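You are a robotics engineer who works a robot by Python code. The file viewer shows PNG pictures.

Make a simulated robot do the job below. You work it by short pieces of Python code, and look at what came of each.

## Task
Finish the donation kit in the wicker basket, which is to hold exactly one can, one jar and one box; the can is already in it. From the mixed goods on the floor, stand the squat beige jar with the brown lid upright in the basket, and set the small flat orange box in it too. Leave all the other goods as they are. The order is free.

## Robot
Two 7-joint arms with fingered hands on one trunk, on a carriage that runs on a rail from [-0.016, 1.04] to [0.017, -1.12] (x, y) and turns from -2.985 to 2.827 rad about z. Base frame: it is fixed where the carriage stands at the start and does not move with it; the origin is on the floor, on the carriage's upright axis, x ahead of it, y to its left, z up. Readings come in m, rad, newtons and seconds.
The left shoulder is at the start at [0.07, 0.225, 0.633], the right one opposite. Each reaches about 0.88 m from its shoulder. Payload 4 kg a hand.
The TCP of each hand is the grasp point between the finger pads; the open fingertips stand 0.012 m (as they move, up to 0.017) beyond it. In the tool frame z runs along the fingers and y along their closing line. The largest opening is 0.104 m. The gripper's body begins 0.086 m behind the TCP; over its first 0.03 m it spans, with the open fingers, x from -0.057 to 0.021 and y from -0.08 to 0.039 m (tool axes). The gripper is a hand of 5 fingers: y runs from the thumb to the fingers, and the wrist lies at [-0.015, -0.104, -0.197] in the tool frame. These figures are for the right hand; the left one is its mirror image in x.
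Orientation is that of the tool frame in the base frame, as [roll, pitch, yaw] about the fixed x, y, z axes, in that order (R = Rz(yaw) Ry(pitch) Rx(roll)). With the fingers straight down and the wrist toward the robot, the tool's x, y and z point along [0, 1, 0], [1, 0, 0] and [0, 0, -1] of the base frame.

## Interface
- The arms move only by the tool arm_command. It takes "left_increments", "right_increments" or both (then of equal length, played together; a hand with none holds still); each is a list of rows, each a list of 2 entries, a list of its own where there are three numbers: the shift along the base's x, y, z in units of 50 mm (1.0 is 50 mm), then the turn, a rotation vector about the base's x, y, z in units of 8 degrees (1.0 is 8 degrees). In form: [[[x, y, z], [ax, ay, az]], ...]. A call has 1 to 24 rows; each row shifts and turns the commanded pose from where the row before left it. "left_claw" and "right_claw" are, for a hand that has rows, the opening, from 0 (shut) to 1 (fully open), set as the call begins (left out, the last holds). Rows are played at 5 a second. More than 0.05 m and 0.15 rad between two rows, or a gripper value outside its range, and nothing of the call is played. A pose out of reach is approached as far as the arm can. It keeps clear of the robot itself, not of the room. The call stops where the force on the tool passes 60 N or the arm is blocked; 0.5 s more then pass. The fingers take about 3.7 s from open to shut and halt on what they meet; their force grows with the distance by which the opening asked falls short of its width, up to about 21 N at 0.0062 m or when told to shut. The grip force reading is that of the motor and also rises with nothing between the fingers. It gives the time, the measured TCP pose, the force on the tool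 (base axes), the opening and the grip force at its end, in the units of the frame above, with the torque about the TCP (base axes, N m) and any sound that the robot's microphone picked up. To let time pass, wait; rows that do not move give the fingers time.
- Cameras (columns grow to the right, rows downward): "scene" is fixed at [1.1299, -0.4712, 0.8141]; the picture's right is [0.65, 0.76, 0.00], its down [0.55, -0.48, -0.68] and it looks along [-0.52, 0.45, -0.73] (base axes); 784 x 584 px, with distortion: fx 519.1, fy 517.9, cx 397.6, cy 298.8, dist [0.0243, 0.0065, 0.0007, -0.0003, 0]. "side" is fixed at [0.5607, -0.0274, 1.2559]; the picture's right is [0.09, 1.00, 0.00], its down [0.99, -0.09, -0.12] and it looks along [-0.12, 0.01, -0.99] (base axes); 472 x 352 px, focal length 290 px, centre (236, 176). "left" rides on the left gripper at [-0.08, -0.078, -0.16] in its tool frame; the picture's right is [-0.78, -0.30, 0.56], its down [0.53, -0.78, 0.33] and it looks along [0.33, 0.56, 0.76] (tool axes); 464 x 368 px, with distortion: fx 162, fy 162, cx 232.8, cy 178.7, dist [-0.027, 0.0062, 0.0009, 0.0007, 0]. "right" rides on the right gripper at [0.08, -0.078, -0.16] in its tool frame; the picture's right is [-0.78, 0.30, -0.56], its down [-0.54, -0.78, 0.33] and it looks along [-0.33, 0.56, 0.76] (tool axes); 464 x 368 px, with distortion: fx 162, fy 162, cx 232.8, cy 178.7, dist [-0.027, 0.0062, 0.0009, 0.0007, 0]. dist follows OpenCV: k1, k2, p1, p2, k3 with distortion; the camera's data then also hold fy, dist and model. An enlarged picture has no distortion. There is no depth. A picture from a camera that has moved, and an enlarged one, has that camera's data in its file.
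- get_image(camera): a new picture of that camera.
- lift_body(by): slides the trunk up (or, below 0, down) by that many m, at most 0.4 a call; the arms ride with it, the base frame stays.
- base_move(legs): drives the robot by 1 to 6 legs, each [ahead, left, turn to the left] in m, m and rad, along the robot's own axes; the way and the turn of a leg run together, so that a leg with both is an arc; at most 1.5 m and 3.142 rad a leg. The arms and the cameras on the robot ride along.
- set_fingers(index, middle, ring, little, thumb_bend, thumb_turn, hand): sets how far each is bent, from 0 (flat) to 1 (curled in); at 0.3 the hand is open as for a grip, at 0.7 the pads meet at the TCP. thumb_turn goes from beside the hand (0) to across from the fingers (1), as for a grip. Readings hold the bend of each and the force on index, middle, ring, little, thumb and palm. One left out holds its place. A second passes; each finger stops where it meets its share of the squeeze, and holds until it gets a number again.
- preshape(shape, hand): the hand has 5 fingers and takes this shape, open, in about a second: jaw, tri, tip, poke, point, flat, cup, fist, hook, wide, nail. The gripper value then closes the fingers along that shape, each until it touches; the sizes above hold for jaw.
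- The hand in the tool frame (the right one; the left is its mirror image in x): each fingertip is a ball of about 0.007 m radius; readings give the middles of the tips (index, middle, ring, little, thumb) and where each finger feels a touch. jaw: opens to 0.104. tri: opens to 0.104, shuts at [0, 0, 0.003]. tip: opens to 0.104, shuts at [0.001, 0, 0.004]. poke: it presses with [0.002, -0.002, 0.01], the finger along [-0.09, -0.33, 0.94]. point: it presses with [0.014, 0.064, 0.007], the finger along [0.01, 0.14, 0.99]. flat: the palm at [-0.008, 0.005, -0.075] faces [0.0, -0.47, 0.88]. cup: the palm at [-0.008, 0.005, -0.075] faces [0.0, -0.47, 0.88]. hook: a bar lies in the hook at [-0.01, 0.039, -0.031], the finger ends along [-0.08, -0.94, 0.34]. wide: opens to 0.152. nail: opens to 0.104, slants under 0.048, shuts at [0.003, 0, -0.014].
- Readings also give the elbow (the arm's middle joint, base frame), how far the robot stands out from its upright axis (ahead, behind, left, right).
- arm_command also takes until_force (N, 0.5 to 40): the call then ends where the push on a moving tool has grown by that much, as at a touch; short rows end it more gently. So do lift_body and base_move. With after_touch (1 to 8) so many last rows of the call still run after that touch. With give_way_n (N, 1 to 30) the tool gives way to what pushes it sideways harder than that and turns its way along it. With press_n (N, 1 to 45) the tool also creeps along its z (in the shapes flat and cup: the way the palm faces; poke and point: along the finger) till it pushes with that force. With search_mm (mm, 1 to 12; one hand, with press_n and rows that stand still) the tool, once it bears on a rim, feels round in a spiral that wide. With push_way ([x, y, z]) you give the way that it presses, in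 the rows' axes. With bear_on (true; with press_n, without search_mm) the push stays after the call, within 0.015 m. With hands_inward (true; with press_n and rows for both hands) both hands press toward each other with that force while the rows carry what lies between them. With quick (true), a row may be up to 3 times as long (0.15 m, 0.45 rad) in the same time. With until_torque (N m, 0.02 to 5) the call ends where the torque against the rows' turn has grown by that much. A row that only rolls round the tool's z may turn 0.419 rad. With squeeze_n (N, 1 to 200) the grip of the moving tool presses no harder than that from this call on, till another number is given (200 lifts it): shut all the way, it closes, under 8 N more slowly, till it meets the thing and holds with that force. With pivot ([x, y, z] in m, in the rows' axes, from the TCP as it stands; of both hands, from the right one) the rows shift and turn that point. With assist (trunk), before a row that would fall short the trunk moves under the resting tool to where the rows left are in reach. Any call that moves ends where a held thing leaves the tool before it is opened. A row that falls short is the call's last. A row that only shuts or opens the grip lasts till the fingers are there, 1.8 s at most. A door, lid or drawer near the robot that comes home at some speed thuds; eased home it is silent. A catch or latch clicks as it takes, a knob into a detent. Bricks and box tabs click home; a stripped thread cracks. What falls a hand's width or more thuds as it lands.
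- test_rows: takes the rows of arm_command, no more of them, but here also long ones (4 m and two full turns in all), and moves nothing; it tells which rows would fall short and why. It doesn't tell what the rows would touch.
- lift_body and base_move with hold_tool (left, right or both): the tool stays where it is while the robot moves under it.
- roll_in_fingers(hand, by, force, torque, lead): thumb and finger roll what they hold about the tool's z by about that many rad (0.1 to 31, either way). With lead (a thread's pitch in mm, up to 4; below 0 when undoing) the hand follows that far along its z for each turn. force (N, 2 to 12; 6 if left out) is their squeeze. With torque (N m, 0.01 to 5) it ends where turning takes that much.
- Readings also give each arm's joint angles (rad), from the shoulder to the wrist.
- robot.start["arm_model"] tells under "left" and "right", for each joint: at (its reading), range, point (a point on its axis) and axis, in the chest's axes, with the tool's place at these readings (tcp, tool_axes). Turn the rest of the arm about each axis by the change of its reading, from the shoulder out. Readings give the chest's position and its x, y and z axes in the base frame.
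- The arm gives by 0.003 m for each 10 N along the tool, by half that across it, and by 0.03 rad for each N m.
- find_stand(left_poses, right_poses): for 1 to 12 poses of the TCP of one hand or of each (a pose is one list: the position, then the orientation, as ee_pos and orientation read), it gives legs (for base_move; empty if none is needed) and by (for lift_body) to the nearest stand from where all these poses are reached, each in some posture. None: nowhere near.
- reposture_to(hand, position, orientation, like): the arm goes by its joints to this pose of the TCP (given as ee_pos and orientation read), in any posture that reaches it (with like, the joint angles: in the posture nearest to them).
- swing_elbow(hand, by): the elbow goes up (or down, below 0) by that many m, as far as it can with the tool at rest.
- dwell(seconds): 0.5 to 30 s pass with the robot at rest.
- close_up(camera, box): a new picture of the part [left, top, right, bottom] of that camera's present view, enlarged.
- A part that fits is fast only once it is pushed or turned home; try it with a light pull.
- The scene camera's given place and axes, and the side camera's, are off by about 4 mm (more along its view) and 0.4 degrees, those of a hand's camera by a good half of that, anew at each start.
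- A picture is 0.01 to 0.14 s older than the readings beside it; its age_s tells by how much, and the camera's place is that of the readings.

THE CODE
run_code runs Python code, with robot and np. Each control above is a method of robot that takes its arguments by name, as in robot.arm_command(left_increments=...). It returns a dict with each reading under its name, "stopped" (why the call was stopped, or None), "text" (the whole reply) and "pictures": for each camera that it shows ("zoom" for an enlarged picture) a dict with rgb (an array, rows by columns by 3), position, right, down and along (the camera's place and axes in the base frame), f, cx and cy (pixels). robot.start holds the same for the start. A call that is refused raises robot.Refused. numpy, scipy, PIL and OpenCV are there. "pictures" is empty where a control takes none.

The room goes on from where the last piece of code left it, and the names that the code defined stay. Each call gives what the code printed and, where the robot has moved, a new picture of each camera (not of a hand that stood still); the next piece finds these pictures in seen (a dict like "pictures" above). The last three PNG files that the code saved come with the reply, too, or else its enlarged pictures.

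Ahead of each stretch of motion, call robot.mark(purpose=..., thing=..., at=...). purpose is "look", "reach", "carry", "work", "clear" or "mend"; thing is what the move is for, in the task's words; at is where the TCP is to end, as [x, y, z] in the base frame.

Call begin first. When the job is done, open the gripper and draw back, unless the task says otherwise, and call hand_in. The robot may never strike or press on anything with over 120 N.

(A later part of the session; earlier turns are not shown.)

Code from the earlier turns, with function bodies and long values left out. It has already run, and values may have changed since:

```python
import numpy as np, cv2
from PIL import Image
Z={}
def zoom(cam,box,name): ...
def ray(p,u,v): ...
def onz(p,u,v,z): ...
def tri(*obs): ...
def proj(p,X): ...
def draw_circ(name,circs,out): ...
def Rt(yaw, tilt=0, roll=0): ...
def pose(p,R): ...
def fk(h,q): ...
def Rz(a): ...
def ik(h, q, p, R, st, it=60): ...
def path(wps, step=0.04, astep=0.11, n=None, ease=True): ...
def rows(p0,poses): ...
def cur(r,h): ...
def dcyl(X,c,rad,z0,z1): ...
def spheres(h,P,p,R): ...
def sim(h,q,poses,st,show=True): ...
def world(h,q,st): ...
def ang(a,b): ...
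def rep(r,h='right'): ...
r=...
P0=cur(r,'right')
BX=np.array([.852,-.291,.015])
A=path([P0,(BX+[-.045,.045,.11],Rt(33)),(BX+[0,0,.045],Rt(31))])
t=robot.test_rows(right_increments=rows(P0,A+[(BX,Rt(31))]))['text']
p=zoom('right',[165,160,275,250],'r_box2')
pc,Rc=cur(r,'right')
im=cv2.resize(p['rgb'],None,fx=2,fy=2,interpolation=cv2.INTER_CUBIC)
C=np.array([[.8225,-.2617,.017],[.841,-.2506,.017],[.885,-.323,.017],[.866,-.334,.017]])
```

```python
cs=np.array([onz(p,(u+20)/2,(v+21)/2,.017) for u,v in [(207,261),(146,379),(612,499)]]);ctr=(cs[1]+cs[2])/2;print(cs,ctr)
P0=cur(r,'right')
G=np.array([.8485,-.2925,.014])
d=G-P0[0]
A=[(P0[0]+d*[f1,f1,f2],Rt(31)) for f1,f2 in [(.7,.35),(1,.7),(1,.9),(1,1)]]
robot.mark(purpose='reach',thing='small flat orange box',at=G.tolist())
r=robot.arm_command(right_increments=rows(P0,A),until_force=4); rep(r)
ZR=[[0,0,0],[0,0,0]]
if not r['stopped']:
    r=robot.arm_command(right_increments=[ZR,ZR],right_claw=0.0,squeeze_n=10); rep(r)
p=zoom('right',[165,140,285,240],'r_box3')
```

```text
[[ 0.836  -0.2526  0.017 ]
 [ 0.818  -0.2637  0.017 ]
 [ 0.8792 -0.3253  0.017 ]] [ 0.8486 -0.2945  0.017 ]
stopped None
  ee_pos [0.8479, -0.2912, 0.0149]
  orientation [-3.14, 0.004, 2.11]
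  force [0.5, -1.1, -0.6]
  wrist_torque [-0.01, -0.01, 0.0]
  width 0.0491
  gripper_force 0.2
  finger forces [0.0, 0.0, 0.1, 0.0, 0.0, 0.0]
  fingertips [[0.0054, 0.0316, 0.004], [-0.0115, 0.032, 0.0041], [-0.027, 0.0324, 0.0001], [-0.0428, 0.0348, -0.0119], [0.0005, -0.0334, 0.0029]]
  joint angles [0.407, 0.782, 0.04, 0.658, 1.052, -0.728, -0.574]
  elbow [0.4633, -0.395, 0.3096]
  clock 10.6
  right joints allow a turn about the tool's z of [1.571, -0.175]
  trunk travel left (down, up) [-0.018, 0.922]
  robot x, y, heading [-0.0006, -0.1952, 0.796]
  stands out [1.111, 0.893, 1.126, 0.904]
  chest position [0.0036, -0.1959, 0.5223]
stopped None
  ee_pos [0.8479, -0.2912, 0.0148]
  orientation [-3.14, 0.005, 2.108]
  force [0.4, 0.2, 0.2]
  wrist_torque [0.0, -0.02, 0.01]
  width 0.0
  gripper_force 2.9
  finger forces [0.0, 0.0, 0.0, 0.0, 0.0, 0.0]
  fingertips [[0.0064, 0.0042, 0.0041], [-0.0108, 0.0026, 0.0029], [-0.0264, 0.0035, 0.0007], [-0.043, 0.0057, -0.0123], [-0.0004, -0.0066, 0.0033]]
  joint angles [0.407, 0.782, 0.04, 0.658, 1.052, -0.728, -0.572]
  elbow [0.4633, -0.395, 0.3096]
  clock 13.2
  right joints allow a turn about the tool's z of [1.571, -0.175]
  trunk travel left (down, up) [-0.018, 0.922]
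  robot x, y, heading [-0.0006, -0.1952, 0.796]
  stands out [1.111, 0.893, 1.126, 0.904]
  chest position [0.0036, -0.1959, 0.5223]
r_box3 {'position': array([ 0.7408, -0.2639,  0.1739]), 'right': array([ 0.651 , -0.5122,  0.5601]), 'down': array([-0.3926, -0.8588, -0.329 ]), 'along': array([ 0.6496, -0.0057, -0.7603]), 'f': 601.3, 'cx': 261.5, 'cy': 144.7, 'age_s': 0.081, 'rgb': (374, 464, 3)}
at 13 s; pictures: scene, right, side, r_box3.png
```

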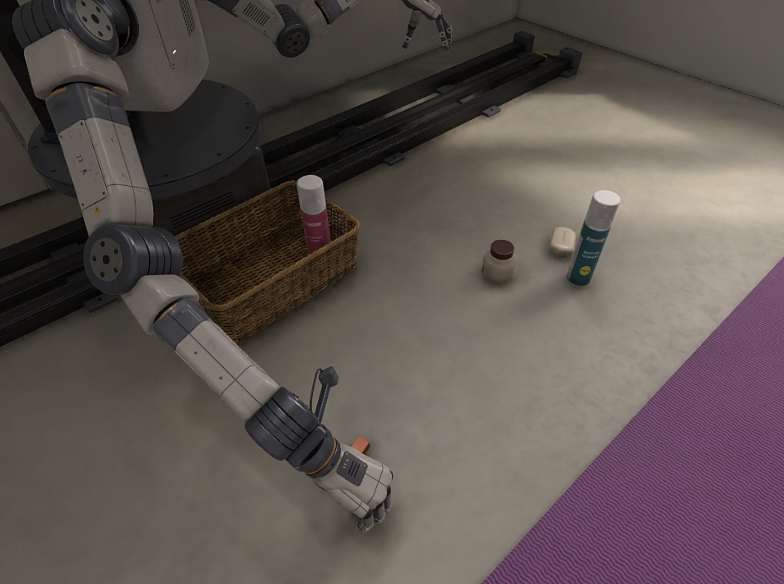

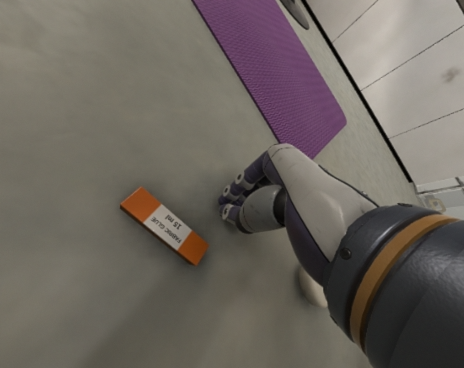

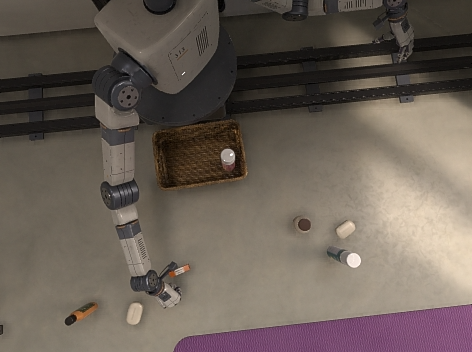

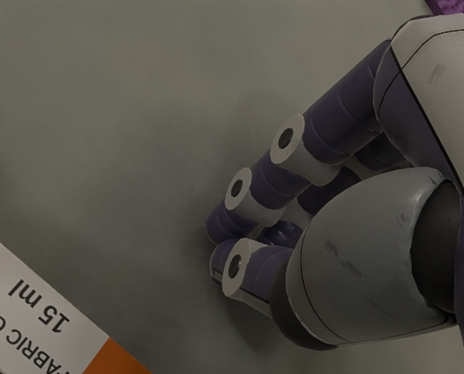

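```python
p=zoom('right',[105,170,235,280],'r_box4')
zoom('side',[150,245,210,290],'s_box4')
zoom('scene',[320,420,430,540],'c_box4')
print(r['text'])
```

```text
r_box4 {'position': array([ 0.7408, -0.2639,  0.1739]), 'right': array([ 0.651 , -0.5122,  0.5601]), 'down': array([-0.3926, -0.8588, -0.329 ]), 'along': array([ 0.6496, -0.0057, -0.7603]), 'f': 539.1, 'cx': 445.7, 'cy': 29.5, 'age_s': 0.081, 'rgb': (374, 464, 3)}
s_box4 {'position': array([ 0.5607, -0.0274,  1.2559]), 'right': array([0.0884, 0.9961, 0.    ]), 'down': array([ 0.9883, -0.0877, -0.1248]), 'along': array([-0.1243,  0.011 , -0.9922]), 'f': 2265.6, 'cx': 674.0, 'cy': -539.7, 'age_s': 0.088, 'rgb': (352, 472, 3)}
c_box4 {'position': array([ 1.1299, -0.4712,  0.8141]), 'right': array([0.6541, 0.7564, 0.    ]), 'down': array([ 0.5523, -0.4776, -0.6833]), 'along': array([-0.5168,  0.4469, -0.7302]), 'f': 2549.3, 'cx': 502.5, 'cy': -594.9, 'age_s': 0.108, 'rgb': (585, 784, 3)}
clock: 13.2
left_ee_pos: [0.0025, 0.6089, 0.219]
left_orientation: [-3.141, -0.001, 2.364]
left_force: [-1.0, -0.3, 0.6]
left_mean force: [0.02, -0.02, 0.16]
left_wrist_torque: [0.0, 0.0, 0.05]
left_width: 0.1036
left_gripper_force: 0.1
left_shape: jaw
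left_bend: [0.3, 0.3, 0.3, 0.3, 0.3, 0.97]
left_finger forces: [0.0, 0.0, 0.1, 0.0, 0.0, 0.1]
left_fingertips: [[-0.0057, 0.058, 0.0032], [0.0106, 0.0595, 0.0035], [0.0279, 0.0601, 0.0002], [0.0423, 0.0568, -0.0183], [-0.0002, -0.0589, 0.0021]]
left_joint angles: [0.476, 0.651, 0.358, 1.328, 0.674, -1.433, -0.433]
left_elbow: [-0.1601, 0.2589, 0.2979]
right_ee_pos: [0.8479, -0.2912, 0.0148]
right_orientation: [-3.14, 0.005, 2.108]
right_force: [0.4, 0.2, 0.2]
right_mean force: [-0.13, 0.18, 0.04]
right_wrist_torque: [0.0, -0.02, 0.01]
right_width: 0.0
right_gripper_force: 2.9
right_shape: jaw
right_bend: [0.7, 0.71, 0.71, 0.71, 0.7, 1.0]
right_finger forces: [0.0, 0.0, 0.0, 0.0, 0.0, 0.0]
right_fingertips: [[0.0064, 0.0042, 0.0041], [-0.0108, 0.0026, 0.0029], [-0.0264, 0.0035, 0.0007], [-0.043, 0.0057, -0.0123], [-0.0004, -0.0066, 0.0033]]
right_joint angles: [0.407, 0.782, 0.04, 0.658, 1.052, -0.728, -0.572]
right_elbow: [0.4633, -0.395, 0.3096]
right joints allow a turn about the tool's z of: [1.571, -0.175]
trunk travel left (down, up): [-0.018, 0.922]
robot x, y, heading: [-0.0006, -0.1952, 0.796]
stands out: [1.111, 0.893, 1.126, 0.904]
chest position: [0.0036, -0.1959, 0.5223]
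chest axes: [[0.702, 0.7122, 0.0], [-0.7122, 0.702, 0.0], [0.0, 0.0, 1.0]]
at 13 s; pictures: r_box4.png, s_box4.png, c_box4.png
```

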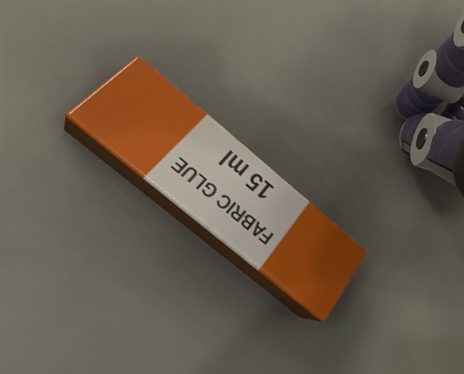

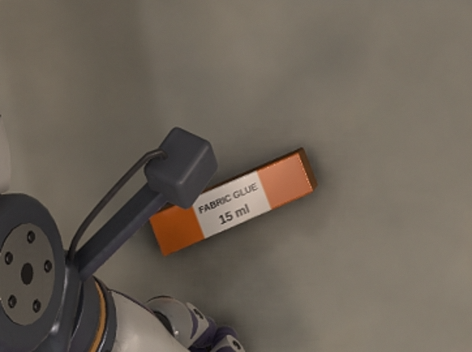

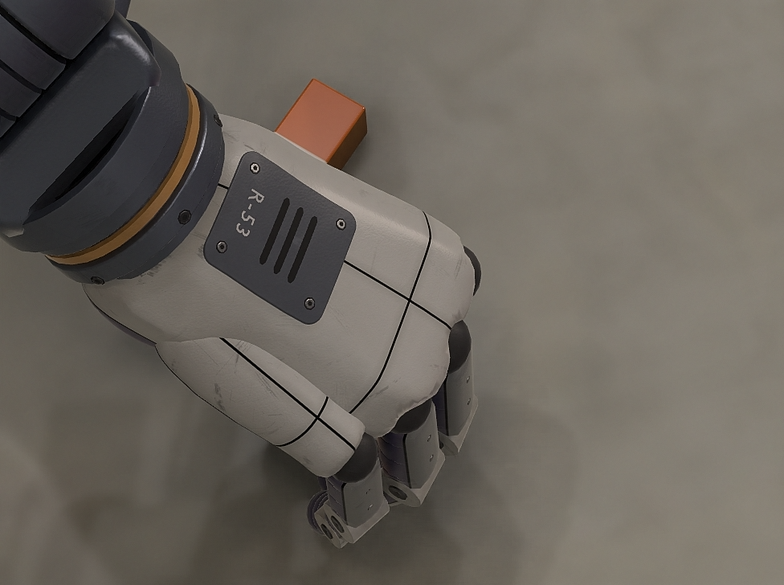

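```python
def hz(p,u,v,z): return onz(p,u+.015*p['f'],v+.0157*p['f'],z)
px=[(67,115),(139,56),(367,251),(325,321)]
cs=np.array([hz(Z['r_box4'],u,v,.017) for u,v in px]);cs0=np.array([onz(Z['r_box4'],u,v,.017) for u,v in px])
print(cs,cs.mean(0),cs0.mean(0))
d=(cs[2]+cs[3]-cs[0]-cs[1]);yawb=np.degrees(np.arctan2(d[0],-d[1]));print(yawb)
print(onz(Z['c_box4'],315,79,.017),onz(Z['c_box4'],366,109,.017),onz(Z['s_box4'],313,190,.017),onz(Z['s_box4'],165,257,.017))
P0=cur(r,'right')
G=np.r_[(cs.mean(0)*.7+cs0.mean(0)*.3)[:2],.0135]+Rt(yawb)@[.001,0,0]
A=path([P0,(P0[0]+[-.002,0,.028],Rt(30)),(G+[0,0,.042],Rt(yawb))],step=.02)
print(np.array([a[0] for a in A]))
t=robot.test_rows(right_increments=rows(P0,A+[(G,Rt(yawb))]))['text'];print(t)
if t.startswith('every'):
    robot.mark(purpose='mend',thing='small flat orange box',at=G.tolist())
    r=robot.arm_command(right_increments=rows(P0,A),right_claw=0.45); rep(r)
    r=robot.preshape(shape='tri',hand='right'); rep(r)
    p=zoom('right',[160,140,300,280],'r_box5')
```

```text
[[ 0.7582 -0.2382  0.017 ]
 [ 0.7787 -0.232   0.017 ]
 [ 0.8047 -0.313   0.017 ]
 [ 0.7845 -0.3196  0.017 ]] [ 0.7815 -0.2757  0.017 ] [ 0.7809 -0.2726  0.017 ]
17.845606138210385
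[ 0.7633 -0.2393  0.017 ] [ 0.7835 -0.2331  0.017 ] [ 0.7766 -0.2386  0.017 ] [ 0.8039 -0.3187  0.017 ]
[[ 0.8478 -0.2912  0.023 ]
 [ 0.8468 -0.2912  0.0375]
 [ 0.8358 -0.2889  0.0496]
 [ 0.8186 -0.2842  0.0533]
 [ 0.8012 -0.2794  0.0549]
 [ 0.788  -0.2758  0.0554]
 [ 0.781  -0.2738  0.0555]]
every row is in reach
right fingertips at the last pose, as now bent (base frame): [[0.784, -0.266, 0.01], [0.789, -0.283, 0.011], [0.795, -0.298, 0.013], [0.801, -0.313, 0.025], [0.777, -0.275, 0.011]]
stopped None
  ee_pos [0.7831, -0.2752, 0.0546]
  orientation [3.133, -0.004, 1.886]
  force [-0.1, -0.4, -1.2]
  wrist_torque [-0.03, -0.02, -0.03]
  width 0.0459
  gripper_force 0.1
  finger forces [0.0, 0.0, 0.0, 0.0, 0.1, 0.0]
  fingertips [[0.0062, 0.0294, 0.0041], [-0.011, 0.0299, 0.0046], [-0.0274, 0.0315, 0.0012], [-0.0412, 0.0334, -0.0121], [0.0011, -0.0312, 0.0032]]
  joint angles [-0.002, 0.798, 0.162, 1.316, 0.644, -0.862, 0.241]
  elbow [0.4006, -0.4632, 0.2844]
  clock 15.0
  right joints allow a turn about the tool's z of [2.094, -1.396]
  trunk travel left (down, up) [-0.018, 0.922]
  robot x, y, heading [-0.0006, -0.1952, 0.796]
  stands out [1.111, 0.893, 1.126, 0.904]
  chest position [0.0036, -0.1959, 0.5223]
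stopped None
  ee_pos [0.7834, -0.2753, 0.0547]
  orientation [3.136, -0.005, 1.886]
  force [-0.1, 0.4, 0.2]
  wrist_torque [-0.03, -0.01, 0.03]
  width 0.0943
  gripper_force 0.1
  finger forces [0.0, 0.0, 0.0, 0.0, 0.0, 0.1]
  fingertips [[0.0087, 0.0575, 0.0031], [-0.0086, 0.0588, 0.0033], [-0.0247, -0.0084, -0.05], [-0.0365, -0.009, -0.0565], [0.0007, -0.0582, 0.002]]
  joint angles [-0.002, 0.798, 0.162, 1.314, 0.646, -0.864, 0.239]
  elbow [0.4006, -0.4632, 0.2844]
  clock 15.9
  trunk travel left (down, up) [-0.018, 0.922]
  robot x, y, heading [-0.0006, -0.1952, 0.796]
  stands out [1.111, 0.893, 1.126, 0.904]
  chest position [0.0036, -0.1959, 0.5223]
r_box5 {'position': array([ 0.6833, -0.2255,  0.2146]), 'right': array([ 0.5201, -0.6494,  0.5549]), 'down': array([-0.5713, -0.7474, -0.3392]), 'along': array([ 0.635 , -0.1406, -0.7597]), 'f': 427.5, 'cx': 239.7, 'cy': 103.0, 'age_s': 0.075, 'rgb': (374, 464, 3)}
at 16 s; pictures: scene, right, side, r_box5.png
```

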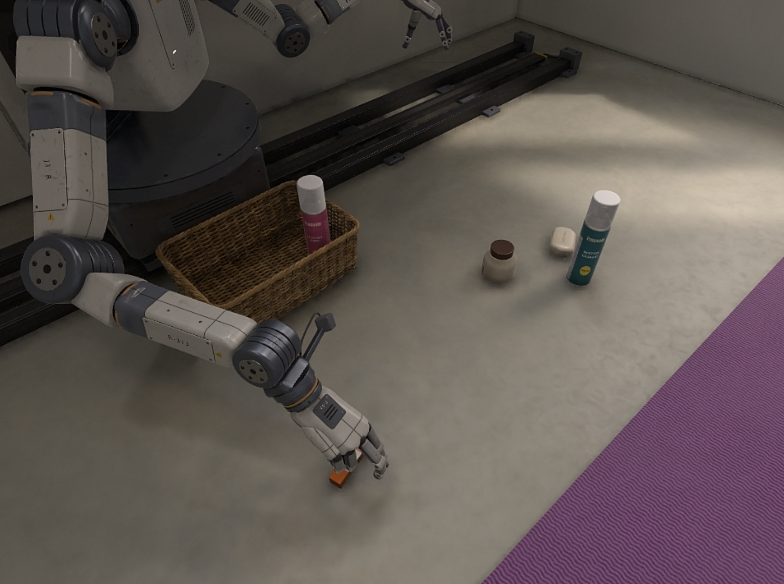

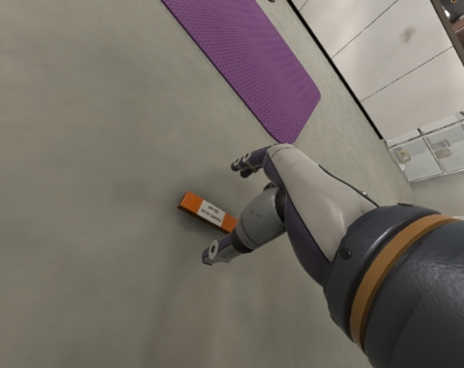

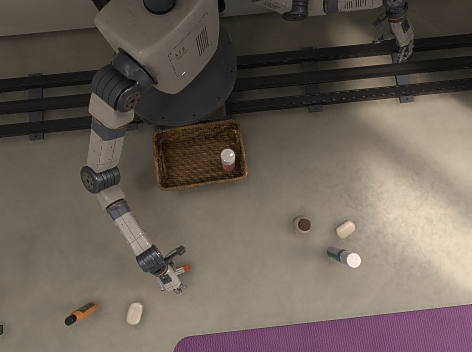

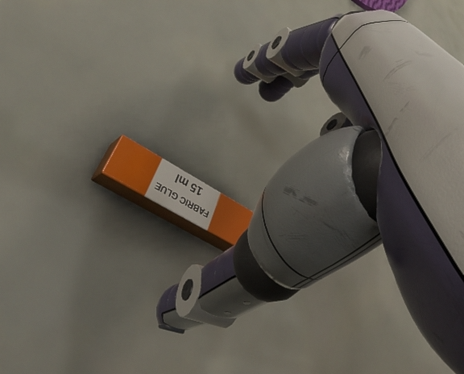

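```python
cs=np.array([hz(p,u,v,.017) for u,v in [(162,158),(145,195),(221,192),(208,229)]]);print(cs.mean(0))
P0=cur(r,'right')
G=np.array([.7812,-.2748,.0132])
d=G-P0[0]
A=[(P0[0]+d*[f1,f1,f2],Rt(yawb)) for f1,f2 in [(.7,.35),(1,.7),(1,.9),(1,1)]]
robot.mark(purpose='reach',thing='small flat orange box',at=G.tolist())
r=robot.arm_command(right_increments=rows(P0,A),right_claw=0.33,until_force=4); rep(r)
p=zoom('right',[175,150,285,240],'r_box6');zoom('scene',[305,430,395,505],'c_box6')
```

```text
[ 0.7814 -0.2776  0.017 ]
stopped None
  ee_pos [0.7806, -0.2745, 0.0139]
  orientation [-3.141, 0.0, 1.888]
  force [0.1, 0.0, 0.1]
  wrist_torque [0.0, 0.0, 0.0]
  width 0.0335
  gripper_force 0.1
  finger forces [0.0, 0.0, 0.0, 0.0, 0.1, 0.1]
  fingertips [[0.0084, 0.0238, 0.0035], [-0.0089, 0.0238, 0.004], [-0.0251, -0.0067, -0.0551], [-0.0374, -0.0082, -0.0609], [-0.0004, -0.025, 0.0031]]
  joint angles [0.033, 0.749, 0.119, 1.206, 0.625, -0.777, 0.202]
  elbow [0.4003, -0.4469, 0.2773]
  clock 18.2
  right joints allow a turn about the tool's z of [1.92, -1.047]
  trunk travel left (down, up) [-0.018, 0.922]
  robot x, y, heading [-0.0006, -0.1952, 0.796]
  stands out [1.111, 0.893, 1.126, 0.904]
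  chest position [0.0036, -0.1959, 0.5223]
r_box6 {'position': array([ 0.6818, -0.2228,  0.1742]), 'right': array([ 0.5219, -0.6468,  0.5561]), 'down': array([-0.5726, -0.7489, -0.3337]), 'along': array([ 0.6323, -0.1443, -0.7612]), 'f': 668.2, 'cx': 243.8, 'cy': 119.1, 'age_s': 0.096, 'rgb': (374, 464, 3)}
c_box6 {'position': array([ 1.1299, -0.4712,  0.8141]), 'right': array([0.6541, 0.7564, 0.    ]), 'down': array([ 0.5523, -0.4776, -0.6833]), 'along': array([-0.5168,  0.4469, -0.7302]), 'f': 4069.3, 'cx': 763.7, 'cy': -1027.5, 'age_s': 0.089, 'rgb': (585, 784, 3)}
at 18 s; pictures: scene, right, side, r_box6.png, c_box6.png
```

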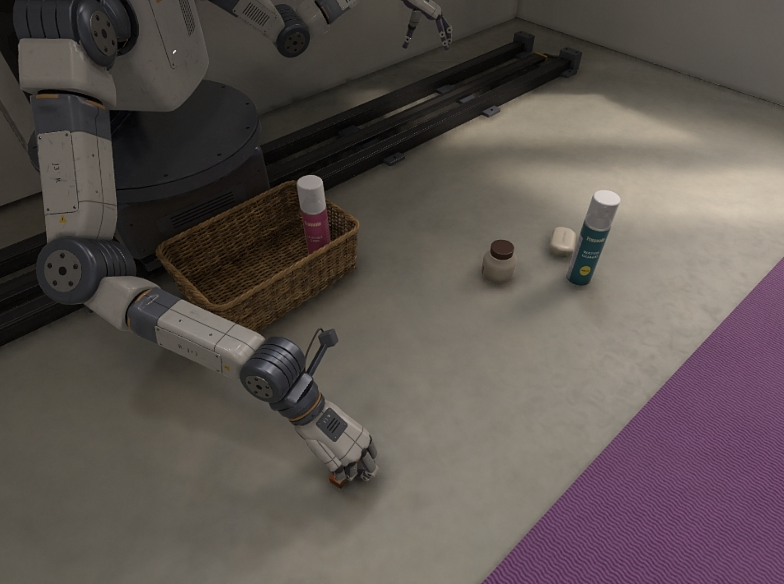

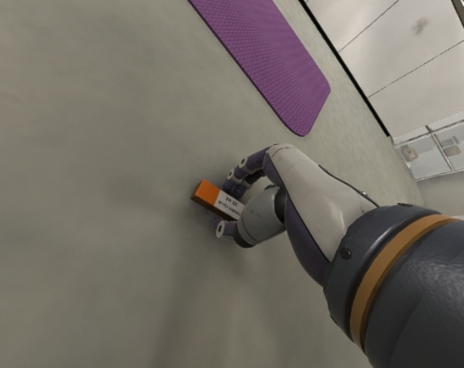

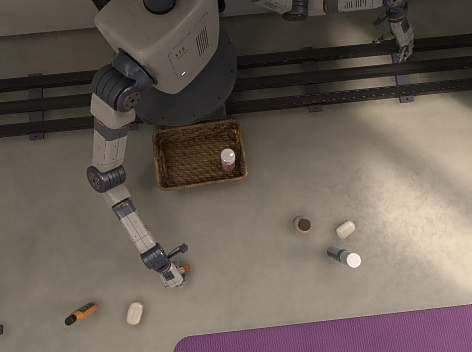

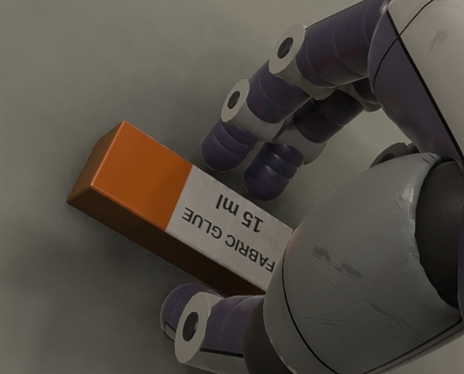

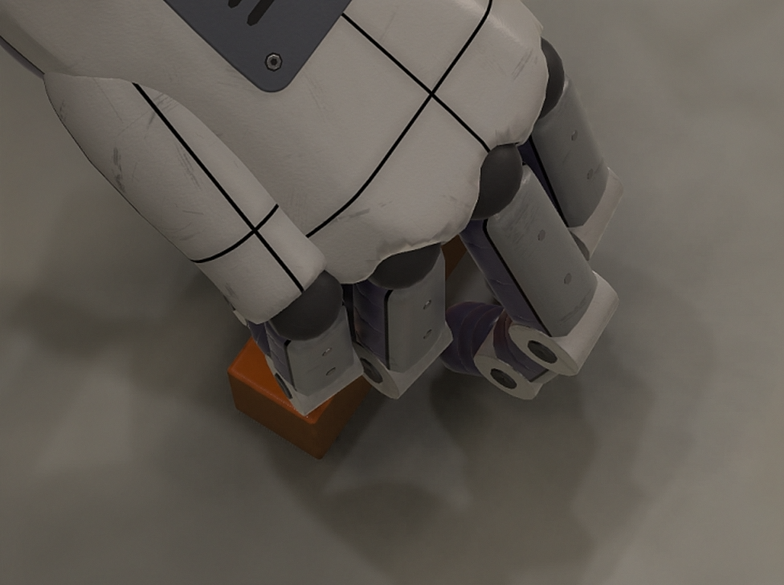

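```python
r=robot.arm_command(right_increments=[[[0,0,-.025],[0,0,0]],ZR,ZR,ZR],right_claw=0.14,squeeze_n=5); rep(r)
p=zoom('right',[175,150,285,240],'r_box6')
```

```text
stopped None
  ee_pos [0.7812, -0.2732, 0.0134]
  orientation [-3.141, 0.0, 1.888]
  force [-0.2, -0.9, 0.1]
  wrist_torque [-0.03, -0.02, -0.02]
  width 0.0199
  gripper_force 5.0
  finger forces [2.0, 2.5, 0.0, 0.0, 4.5, 0.0]
  fingertips [[0.0092, 0.0166, 0.004], [-0.0085, 0.0161, 0.0039], [-0.0251, -0.0066, -0.0603], [-0.0358, -0.0074, -0.0659], [0.0003, -0.0169, 0.0033]]
  joint angles [0.038, 0.747, 0.115, 1.201, 0.623, -0.775, 0.201]
  elbow [0.3991, -0.4453, 0.2766]
  clock 19.4
  right joints allow a turn about the tool's z of [1.92, -1.047]
  trunk travel left (down, up) [-0.018, 0.922]
  robot x, y, heading [-0.0006, -0.1952, 0.796]
  stands out [1.111, 0.893, 1.126, 0.904]
  chest position [0.0036, -0.1959, 0.5223]
r_box6 {'position': array([ 0.6822, -0.2223,  0.1732]), 'right': array([ 0.5219, -0.6467,  0.5563]), 'down': array([-0.5733, -0.7488, -0.3326]), 'along': array([ 0.6316, -0.1453, -0.7615]), 'f': 668.2, 'cx': 243.8, 'cy': 119.1, 'age_s': 0.107, 'rgb': (374, 464, 3)}
at 19 s; pictures: scene, right, side, r_box6.png
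```

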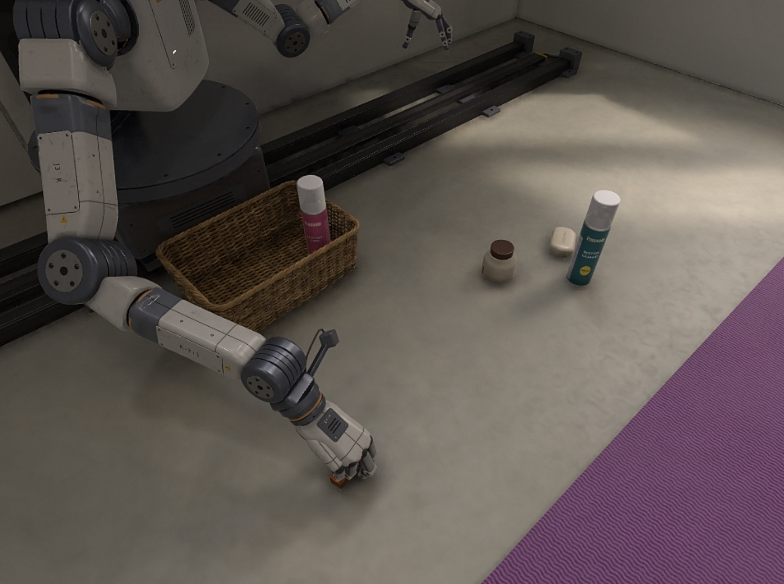

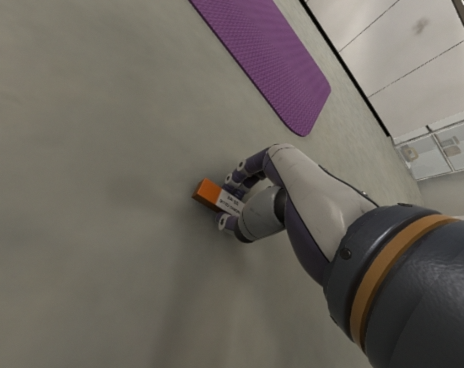

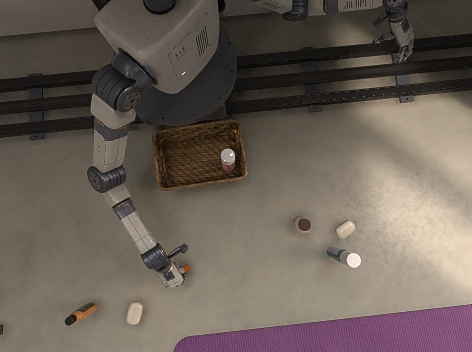

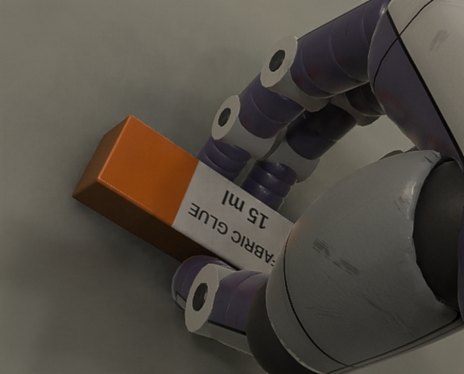

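```python
P0=cur(r,'right');q0=np.array(r['right_joint angles']);stA=(.0036,-.1959,.793,.5223)
U=path([P0,(P0[0]+[-.003,0,.05],Rt(yawb)),([.68,-.33,.18],Rt(30))],step=.035)
q1,_=sim('right',q0,U,stA)
J=np.array([.636,.249,.034])
for stB in [(0,.3,.3,.62),(0,.28,.25,.62),(0,.3,.4,.62)]:
    print(stB)
    P1=world('right',q1,stB);D=np.array([.34,-.235,.022])
    A=path([P1,(D+[.07,.01,.2],Rt(6)),(D+[0,0,.12],Rt(6)),(D,Rt(6))])
    q,o=sim('right',q1,A,stB,stB[2]==.3)
    A=path([(D,Rt(6)),(D+[0,0,.12],Rt(6)),([.45,-.2,.25],Rt(8)),([.56,0,.27],Rt(15)),(J+[-.01,-.03,.15],Rt(20)),(J+[0,0,.085],Rt(20)),(J,Rt(20))])
    q,o2=sim('right',q,A,stB,stB[2]==.3)
    print(P1[0],o[:,0].max().round(3),o[:,1:].min(0),o2[:,0].max().round(3),o2[:,1:].min(0))
```

```text
[ 0.781 -0.273  0.029] e0.000 q [ 0.02  0.76  0.13  1.25  0.62 -0.82  0.23] el [ 0.4  -0.45  0.28] can 0.306 teal 0.544 disc 0.128
[ 0.779 -0.273  0.056] e0.000 q [-0.01  0.8   0.16  1.34  0.63 -0.88  0.26] el [ 0.4  -0.46  0.29] can 0.313 teal 0.544 disc 0.134
[ 0.772 -0.276  0.09 ] e0.000 q [-0.07  0.84  0.22  1.45  0.66 -0.96  0.29] el [ 0.4  -0.48  0.3 ] can 0.319 teal 0.549 disc 0.141
[ 0.756 -0.284  0.119] e0.000 q [-0.17  0.88  0.3   1.57  0.71 -1.01  0.29] el [ 0.39 -0.5   0.31] can 0.314 teal 0.566 disc 0.147
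[ 0.735 -0.297  0.143] e0.000 q [-0.31  0.9   0.42  1.68  0.78 -1.04  0.27] el [ 0.38 -0.53  0.32] can 0.311 teal 0.590 disc 0.152
[ 0.71  -0.312  0.162] e0.000 q [-0.44  0.9   0.55  1.78  0.86 -1.06  0.21] el [ 0.36 -0.55  0.33] can 0.310 teal 0.610 disc 0.154
[ 0.691 -0.323  0.174] e0.000 q [-0.54  0.87  0.66  1.85  0.92 -1.08  0.14] el [ 0.34 -0.56  0.34] can 0.311 teal 0.619 disc 0.154
[ 0.68 -0.33  0.18] e0.000 q [-0.59  0.86  0.71  1.89  0.95 -1.09  0.1 ] el [ 0.33 -0.57  0.34] can 0.312 teal 0.625 disc 0.154
(0, 0.3, 0.3, 0.62)
[ 0.52  -0.15   0.276] e0.000 q [-0.63  0.83  0.76  1.88  0.99 -1.08  0.04] el [ 0.1  -0.18  0.43] can 0.133 teal 0.512 disc 0.232
[ 0.498 -0.17   0.27 ] e0.000 q [-0.69  0.78  0.84  1.87  1.05 -1.06 -0.07] el [ 0.08 -0.17  0.43] can 0.134 teal 0.536 disc 0.228
[ 0.471 -0.193  0.258] e0.000 q [-0.76  0.73  0.9   1.84  1.13 -1.04 -0.21] el [ 0.05 -0.17  0.43] can 0.139 teal 0.565 disc 0.224
[ 0.442 -0.212  0.243] e0.000 q [-0.81  0.67  0.95  1.81  1.2  -1.01 -0.34] el [ 0.03 -0.16  0.43] can 0.148 teal 0.591 disc 0.218
[ 0.412 -0.225  0.223] e0.000 q [-0.85  0.6   0.97  1.79  1.25 -0.98 -0.46] el [ 0.01 -0.15  0.43] can 0.156 teal 0.612 disc 0.209
[ 0.382 -0.23   0.201] e0.000 q [-0.88  0.52  0.97  1.77  1.28 -0.94 -0.56] el [-0.02 -0.13  0.43] can 0.152 teal 0.630 disc 0.196
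[ 0.355 -0.233  0.175] e0.000 q [-0.89  0.46  0.95  1.74  1.32 -0.9  -0.67] el [-0.03 -0.12  0.42] can 0.145 teal 0.646 disc 0.182
[ 0.34  -0.235  0.141] e0.000 q [-0.86  0.42  0.91  1.67  1.34 -0.86 -0.77] el [-0.03 -0.11  0.41] can 0.133 teal 0.655 disc 0.167
[ 0.34  -0.235  0.103] e0.000 q [-0.8   0.41  0.86  1.56  1.34 -0.81 -0.86] el [-0.02 -0.1   0.4 ] can 0.118 teal 0.655 disc 0.151
[ 0.34  -0.235  0.066] e0.000 q [-0.73  0.41  0.81  1.44  1.37 -0.77 -0.97] el [-0.01 -0.09  0.38] can 0.112 teal 0.655 disc 0.135
[ 0.34  -0.235  0.037] e0.000 q [-0.67  0.4   0.78  1.34  1.39 -0.75 -1.06] el [ 0.   -0.09  0.37] can 0.112 teal 0.655 disc 0.124
[ 0.34  -0.235  0.022] e0.000 q [-0.64  0.4   0.77  1.28  1.41 -0.74 -1.11] el [ 0.01 -0.08  0.36] can 0.112 teal 0.655 disc 0.118
[ 0.34  -0.235  0.04 ] e0.000 q [-0.68  0.4   0.78  1.35  1.39 -0.75 -1.05] el [ 0.   -0.09  0.37] can 0.112 teal 0.655 disc 0.125
[ 0.34  -0.235  0.071] e0.000 q [-0.74  0.41  0.81  1.46  1.37 -0.77 -0.95] el [-0.01 -0.1   0.39] can 0.112 teal 0.655 disc 0.139
[ 0.34  -0.235  0.111] e0.000 q [-0.82  0.42  0.86  1.58  1.35 -0.81 -0.84] el [-0.03 -0.1   0.4 ] can 0.120 teal 0.655 disc 0.157
[ 0.341 -0.235  0.15 ] e0.000 q [-0.88  0.43  0.92  1.69  1.34 -0.86 -0.75] el [-0.04 -0.11  0.42] can 0.137 teal 0.654 disc 0.174
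[ 0.36  -0.23   0.185] e0.000 q [-0.91  0.48  0.96  1.76  1.32 -0.9  -0.64] el [-0.03 -0.12  0.43] can 0.148 teal 0.641 disc 0.190
[ 0.387 -0.223  0.212] e0.000 q [-0.9   0.54  0.97  1.81  1.28 -0.94 -0.53] el [-0.01 -0.14  0.44] can 0.153 teal 0.621 disc 0.205
[ 0.418 -0.214  0.234] e0.000 q [-0.87  0.62  0.97  1.83  1.25 -0.98 -0.43] el [ 0.01 -0.15  0.44] can 0.147 teal 0.600 disc 0.218
[ 0.451 -0.199  0.25 ] e0.000 q [-0.82  0.7   0.93  1.83  1.22 -1.01 -0.33] el [ 0.04 -0.17  0.44] can 0.141 teal 0.574 disc 0.226
[ 0.479 -0.172  0.258] e0.000 q [-0.77  0.76  0.86  1.86  1.16 -1.01 -0.23] el [ 0.06 -0.17  0.44] can 0.127 teal 0.538 disc 0.231
[ 0.5   -0.139  0.262] e0.000 q [-0.71  0.81  0.78  1.9   1.1  -1.02 -0.13] el [ 0.08 -0.18  0.44] can 0.113 teal 0.499 disc 0.235
[ 0.517 -0.104  0.266] e0.000 q [-0.65  0.86  0.68  1.94  1.03 -1.03 -0.02] el [ 0.1  -0.18  0.44] can 0.104 teal 0.460 disc 0.237
[ 0.533 -0.067  0.268] e0.000 q [-0.56  0.9   0.56  1.97  0.97 -1.04  0.09] el [ 0.12 -0.18  0.44] can 0.104 teal 0.420 disc 0.240
[ 0.548 -0.031  0.27 ] e0.000 q [-0.46  0.95  0.42  1.99  0.9  -1.05  0.19] el [ 0.15 -0.18  0.44] can 0.111 teal 0.380 disc 0.242
[0.562 0.006 0.27 ] e0.000 q [-0.32  0.97  0.26  1.99  0.84 -1.07  0.28] el [ 0.18 -0.18  0.44] can 0.127 teal 0.340 disc 0.242
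[0.575 0.043 0.266] e0.000 q [-0.16  0.96  0.08  1.99  0.77 -1.11  0.35] el [ 0.21 -0.16  0.43] can 0.147 teal 0.300 disc 0.237
[0.587 0.08  0.257] e0.000 q [-0.01  0.91 -0.06  1.96  0.7  -1.15  0.38] el [ 0.23 -0.14  0.41] can 0.155 teal 0.260 disc 0.226
[0.597 0.116 0.245] e0.000 q [ 0.1   0.83 -0.18  1.92  0.62 -1.17  0.39] el [ 0.25 -0.12  0.39] can 0.130 teal 0.221 disc 0.210
[0.607 0.151 0.23 ] e0.000 q [ 0.19  0.74 -0.27  1.86  0.54 -1.18  0.39] el [ 0.26 -0.09  0.37] can 0.101 teal 0.182 disc 0.194
[0.616 0.185 0.211] e0.000 q [ 0.25  0.65 -0.34  1.79  0.47 -1.17  0.39] el [ 0.27 -0.06  0.36] can 0.079 teal 0.144 disc 0.177
[0.625 0.215 0.188] e0.000 q [ 0.29  0.57 -0.4   1.7   0.4  -1.14  0.4 ] el [ 0.28 -0.03  0.35] can 0.064 teal 0.110 disc 0.157
[0.632 0.238 0.156] e0.000 q [ 0.32  0.5  -0.44  1.58  0.34 -1.07  0.4 ] el [ 0.29 -0.01  0.34] can 0.056 teal 0.086 disc 0.138
[0.636 0.249 0.119] e0.000 q [ 0.33  0.44 -0.47  1.46  0.3  -0.97  0.39] el [0.29 0.01 0.33] can 0.053 teal 0.075 disc 0.124
[0.636 0.249 0.079] e0.000 q [ 0.32  0.41 -0.49  1.34  0.28 -0.86  0.38] el [0.28 0.02 0.33] can 0.053 teal 0.075 disc 0.113
[0.636 0.249 0.05 ] e0.000 q [ 0.33  0.38 -0.5   1.23  0.27 -0.77  0.37] el [0.28 0.03 0.32] can 0.054 teal 0.075 disc 0.105
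[0.636 0.249 0.034] e0.000 q [ 0.33  0.36 -0.51  1.17  0.26 -0.72  0.36] el [0.28 0.04 0.32] can 0.055 teal 0.075 disc 0.101
[ 0.5324 -0.1383  0.2777] 0.0 [0.1117 0.5122 0.1177] 0.0 [0.0529 0.0747 0.1007]
(0, 0.28, 0.25, 0.62)
[ 0.5098 -0.1843  0.2777] 0.0 [0.1117 0.5606 0.1254] 0.0 [0.051  0.0747 0.092 ]
(0, 0.3, 0.4, 0.62)
[ 0.5735 -0.0829  0.2777] 0.0 [0.1117 0.4433 0.1034] 0.0 [0.0491 0.0747 0.1044]
at 19 s; pictures: none, as the robot has not moved
```

```python
D=np.array([.34,-.235,.022])
robot.mark(purpose='carry',thing='small flat orange box',at=D.tolist())
r=robot.arm_command(right_increments=rows(P0,U)); rep(r)
ok=lambda r: not r['stopped'] and r['right_width']>.016 and r['right_finger forces'][4]>2
if ok(r):
    r=robot.lift_body(by=0.10); rep(r)
if ok(r):
    r=robot.base_move(legs=[[.259,.427,-.47]]); rep(r)
p=zoom('right',[175,150,285,240],'r_box6')
```

```text
stopped None
  ee_pos [0.6786, -0.331, 0.1803]
  orientation [-3.14, 0.001, 2.09]
  force [0.4, -0.3, 0.2]
  wrist_torque [-0.01, -0.03, -0.01]
  width 0.0197
  gripper_force 5.0
  finger forces [2.3, 2.5, 0.0, 0.0, 4.6, 0.1]
  fingertips [[0.0092, 0.0166, 0.004], [-0.0085, 0.0161, 0.0039], [-0.026, -0.0054, -0.064], [-0.0364, -0.0075, -0.069], [0.0003, -0.0169, 0.0033]]
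  joint angles [-0.578, 0.846, 0.712, 1.888, 0.942, -1.1, 0.099]
  elbow [0.3282, -0.5624, 0.3327]
  clock 22.1
  right joints allow a turn about the tool's z of [1.571, -3.142]
  trunk travel left (down, up) [-0.018, 0.922]
  robot x, y, heading [-0.0006, -0.1952, 0.796]
  stands out [1.111, 0.893, 1.126, 0.904]
  chest position [0.0036, -0.1959, 0.5223]
stopped None
  ee_pos [0.6786, -0.3309, 0.2797]
  orientation [-3.141, 0.001, 2.09]
  force [-0.1, 0.3, -0.1]
  wrist_torque [0.01, 0.0, 0.01]
  width 0.019
  gripper_force 4.8
  finger forces [1.8, 2.5, 0.1, 0.1, 4.3, 0.0]
  fingertips [[0.0084, 0.0156, 0.004], [-0.0082, 0.015, 0.0042], [-0.025, -0.0049, -0.0641], [-0.0371, -0.0059, -0.069], [0.0013, -0.0173, 0.0033]]
  joint angles [-0.578, 0.846, 0.71, 1.89, 0.941, -1.098, 0.103]
  elbow [0.3232, -0.5627, 0.4317]
  clock 23.9
  trunk travel left (down, up) [-0.118, 0.822]
  robot x, y, heading [-0.0006, -0.1952, 0.796]
  stands out [1.111, 0.893, 1.126, 0.904]
  chest position [0.0041, -0.1956, 0.621]
stopped None
  ee_pos [0.5264, -0.1383, 0.2804]
  orientation [-3.142, 0.004, 1.598]
  force [0.1, 0.7, -0.3]
  wrist_torque [0.04, -0.04, 0.01]
  width 0.0192
  gripper_force 4.8
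  finger forces [2.2, 2.5, 0.1, 0.0, 4.7, 0.0]
  fingertips [[0.0084, 0.0156, 0.004], [-0.0089, 0.0158, 0.0043], [-0.025, -0.0049, -0.0641], [-0.0371, -0.0059, -0.069], [0.0012, -0.0166, 0.0036]]
  joint angles [-0.578, 0.846, 0.71, 1.89, 0.941, -1.1, 0.103]
  elbow [0.1062, -0.1785, 0.435]
  clock 27.0
  trunk travel left (down, up) [-0.117, 0.823]
  robot x, y, heading [-0.0061, 0.3034, 0.3]
  stands out [0.649, 0.581, 0.957, 1.61]
  chest position [-0.004, 0.3003, 0.6224]
r_box6 {'position': array([ 0.4474, -0.0617,  0.4386]), 'right': array([ 0.3185, -0.7662,  0.5582]), 'down': array([-0.7609, -0.5578, -0.3315]), 'along': array([ 0.5654, -0.3192, -0.7606]), 'f': 668.2, 'cx': 243.8, 'cy': 119.1, 'age_s': 0.086, 'rgb': (374, 464, 3)}
at 27 s; pictures: scene, right, left, side, r_box6.png
```

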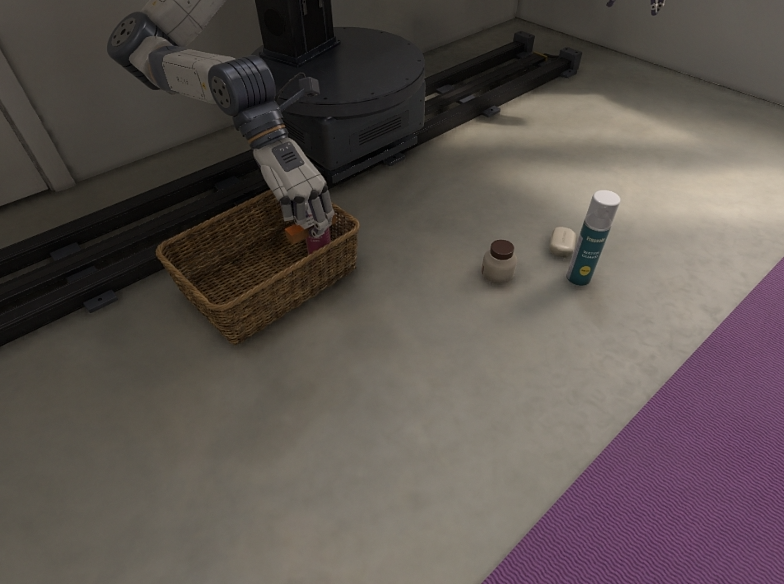

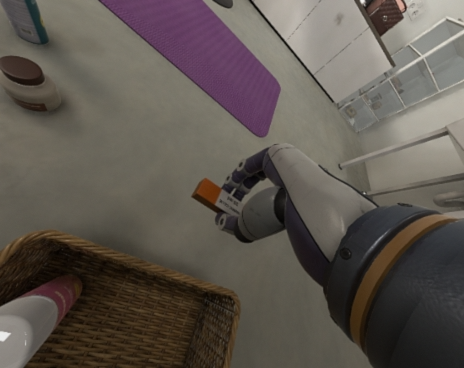

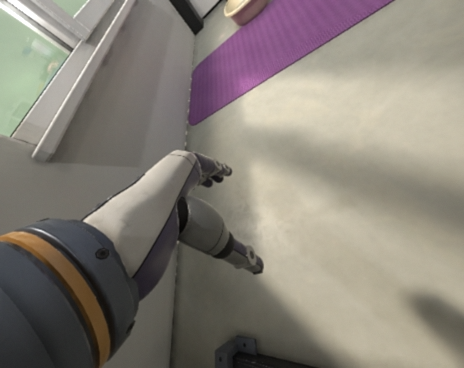

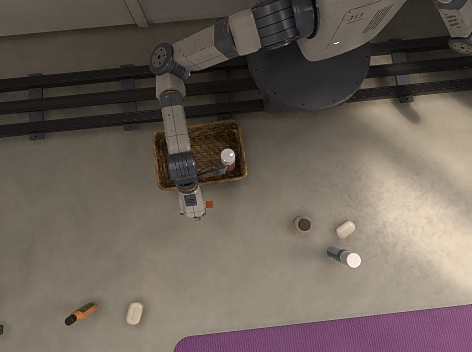

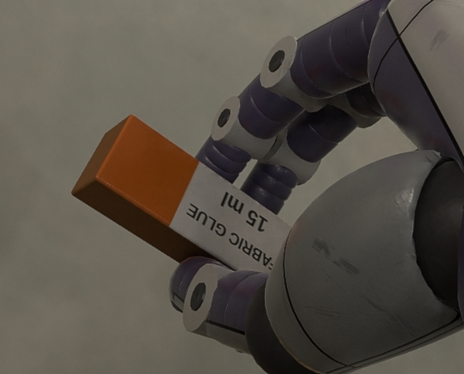

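```python
zoom('right',[0,45,85,125],'r_jar2')
P0=cur(r,'right');D=np.array([.34,-.23,.022])
A=path([P0,(D+[.075,.015,.2],Rt(3)),(D+[0,0,.125],Rt(3)),(D+[0,0,.022],Rt(3))],step=.035)
t=robot.test_rows(right_increments=rows(P0,A+[(D-[0,0,.01],Rt(3))]))['text'];print(t)
if t.startswith('every'):
    robot.mark(purpose='carry',thing='small flat orange box',at=D.tolist())
    r=robot.arm_command(right_increments=rows(P0,A)); rep(r)
    if ok(r) and np.linalg.norm(r['right_force'])<2.5:
        r=robot.arm_command(right_increments=[[[0,0,-.1],[0,0,0]]]*2+[[[0,0,-.05],[0,0,0]]]*9,until_force=2); rep(r)
p=zoom('right',[165,140,295,250],'r_box7')
```

```text
r_jar2 {'position': array([ 0.4474, -0.0617,  0.4386]), 'right': array([ 0.3185, -0.7662,  0.5582]), 'down': array([-0.7609, -0.5578, -0.3315]), 'along': array([ 0.5654, -0.3192, -0.7606]), 'f': 726.0, 'cx': 1093.8, 'cy': 620.6, 'age_s': 0.086, 'rgb': (374, 464, 3)}
every row is in reach
right fingertips at the last pose, as now bent (base frame): [[0.356, -0.221, 0.008], [0.357, -0.239, 0.008], [0.336, -0.256, 0.076], [0.336, -0.268, 0.081], [0.323, -0.23, 0.009]]
stopped None
  ee_pos [0.3392, -0.2303, 0.0445]
  orientation [-3.141, -0.002, 1.624]
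  force [-0.2, -0.1, -0.6]
  wrist_torque [0.0, 0.02, 0.01]
  width 0.0192
  gripper_force 4.9
  finger forces [2.2, 2.4, 0.0, 0.1, 4.6, 0.0]
  fingertips [[0.0084, 0.0156, 0.004], [-0.0089, 0.0158, 0.0043], [-0.025, -0.0049, -0.0641], [-0.0371, -0.0059, -0.069], [0.0012, -0.0166, 0.0036]]
  joint angles [-0.686, 0.401, 0.759, 1.386, 1.34, -0.705, -0.941]
  elbow [-0.0025, -0.085, 0.3757]
  clock 30.5
  right joints allow a turn about the tool's z of [0.698, -2.618]
  trunk travel left (down, up) [-0.117, 0.823]
  robot x, y, heading [-0.0061, 0.3038, 0.3]
  stands out [0.649, 0.581, 0.957, 1.61]
  chest position [-0.004, 0.3008, 0.6224]
stopped stopped in row 9 (right hand): the force on the tool changed by as much as was asked; the commanded pose now lies on the row's line, as far along as the tool got
  ee_pos [0.3403, -0.2307, 0.021]
  orientation [-3.142, -0.003, 1.622]
  force [-0.9, -0.6, 0.9]
  wrist_torque [0.0, -0.01, -0.03]
  width 0.0176
  gripper_force 4.7
  finger forces [2.2, 2.7, 0.0, 0.0, 5.0, 0.0]
  fingertips [[0.0089, 0.0161, 0.0046], [-0.008, 0.0161, 0.0038], [-0.025, -0.0049, -0.0641], [-0.0371, -0.0059, -0.069], [-0.0005, -0.0169, 0.0024]]
  joint angles [-0.635, 0.398, 0.74, 1.295, 1.372, -0.688, -1.026]
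  elbow [0.0085, -0.0837, 0.3667]
  clock 32.9
  right joints allow a turn about the tool's z of [0.698, -2.443]
  trunk travel left (down, up) [-0.117, 0.823]
  robot x, y, heading [-0.0061, 0.3038, 0.3]
  stands out [0.649, 0.581, 0.957, 1.61]
  chest position [-0.005, 0.3, 0.6219]
  stopped in row 9 (right hand) the force on the tool changed by as much as was asked; the commanded pose now lies on the row's line, as far along as the tool got
r_box7 {'position': array([ 0.2593, -0.1564,  0.1799]), 'right': array([ 0.3348, -0.7616,  0.5549]), 'down': array([-0.7486, -0.5725, -0.3341]), 'along': array([ 0.5722, -0.3036, -0.7618]), 'f': 546.1, 'cx': 241.7, 'cy': 131.4, 'age_s': 0.08, 'rgb': (374, 464, 3)}
at 33 s; pictures: scene, right, side, r_jar2.png, r_box7.png
```

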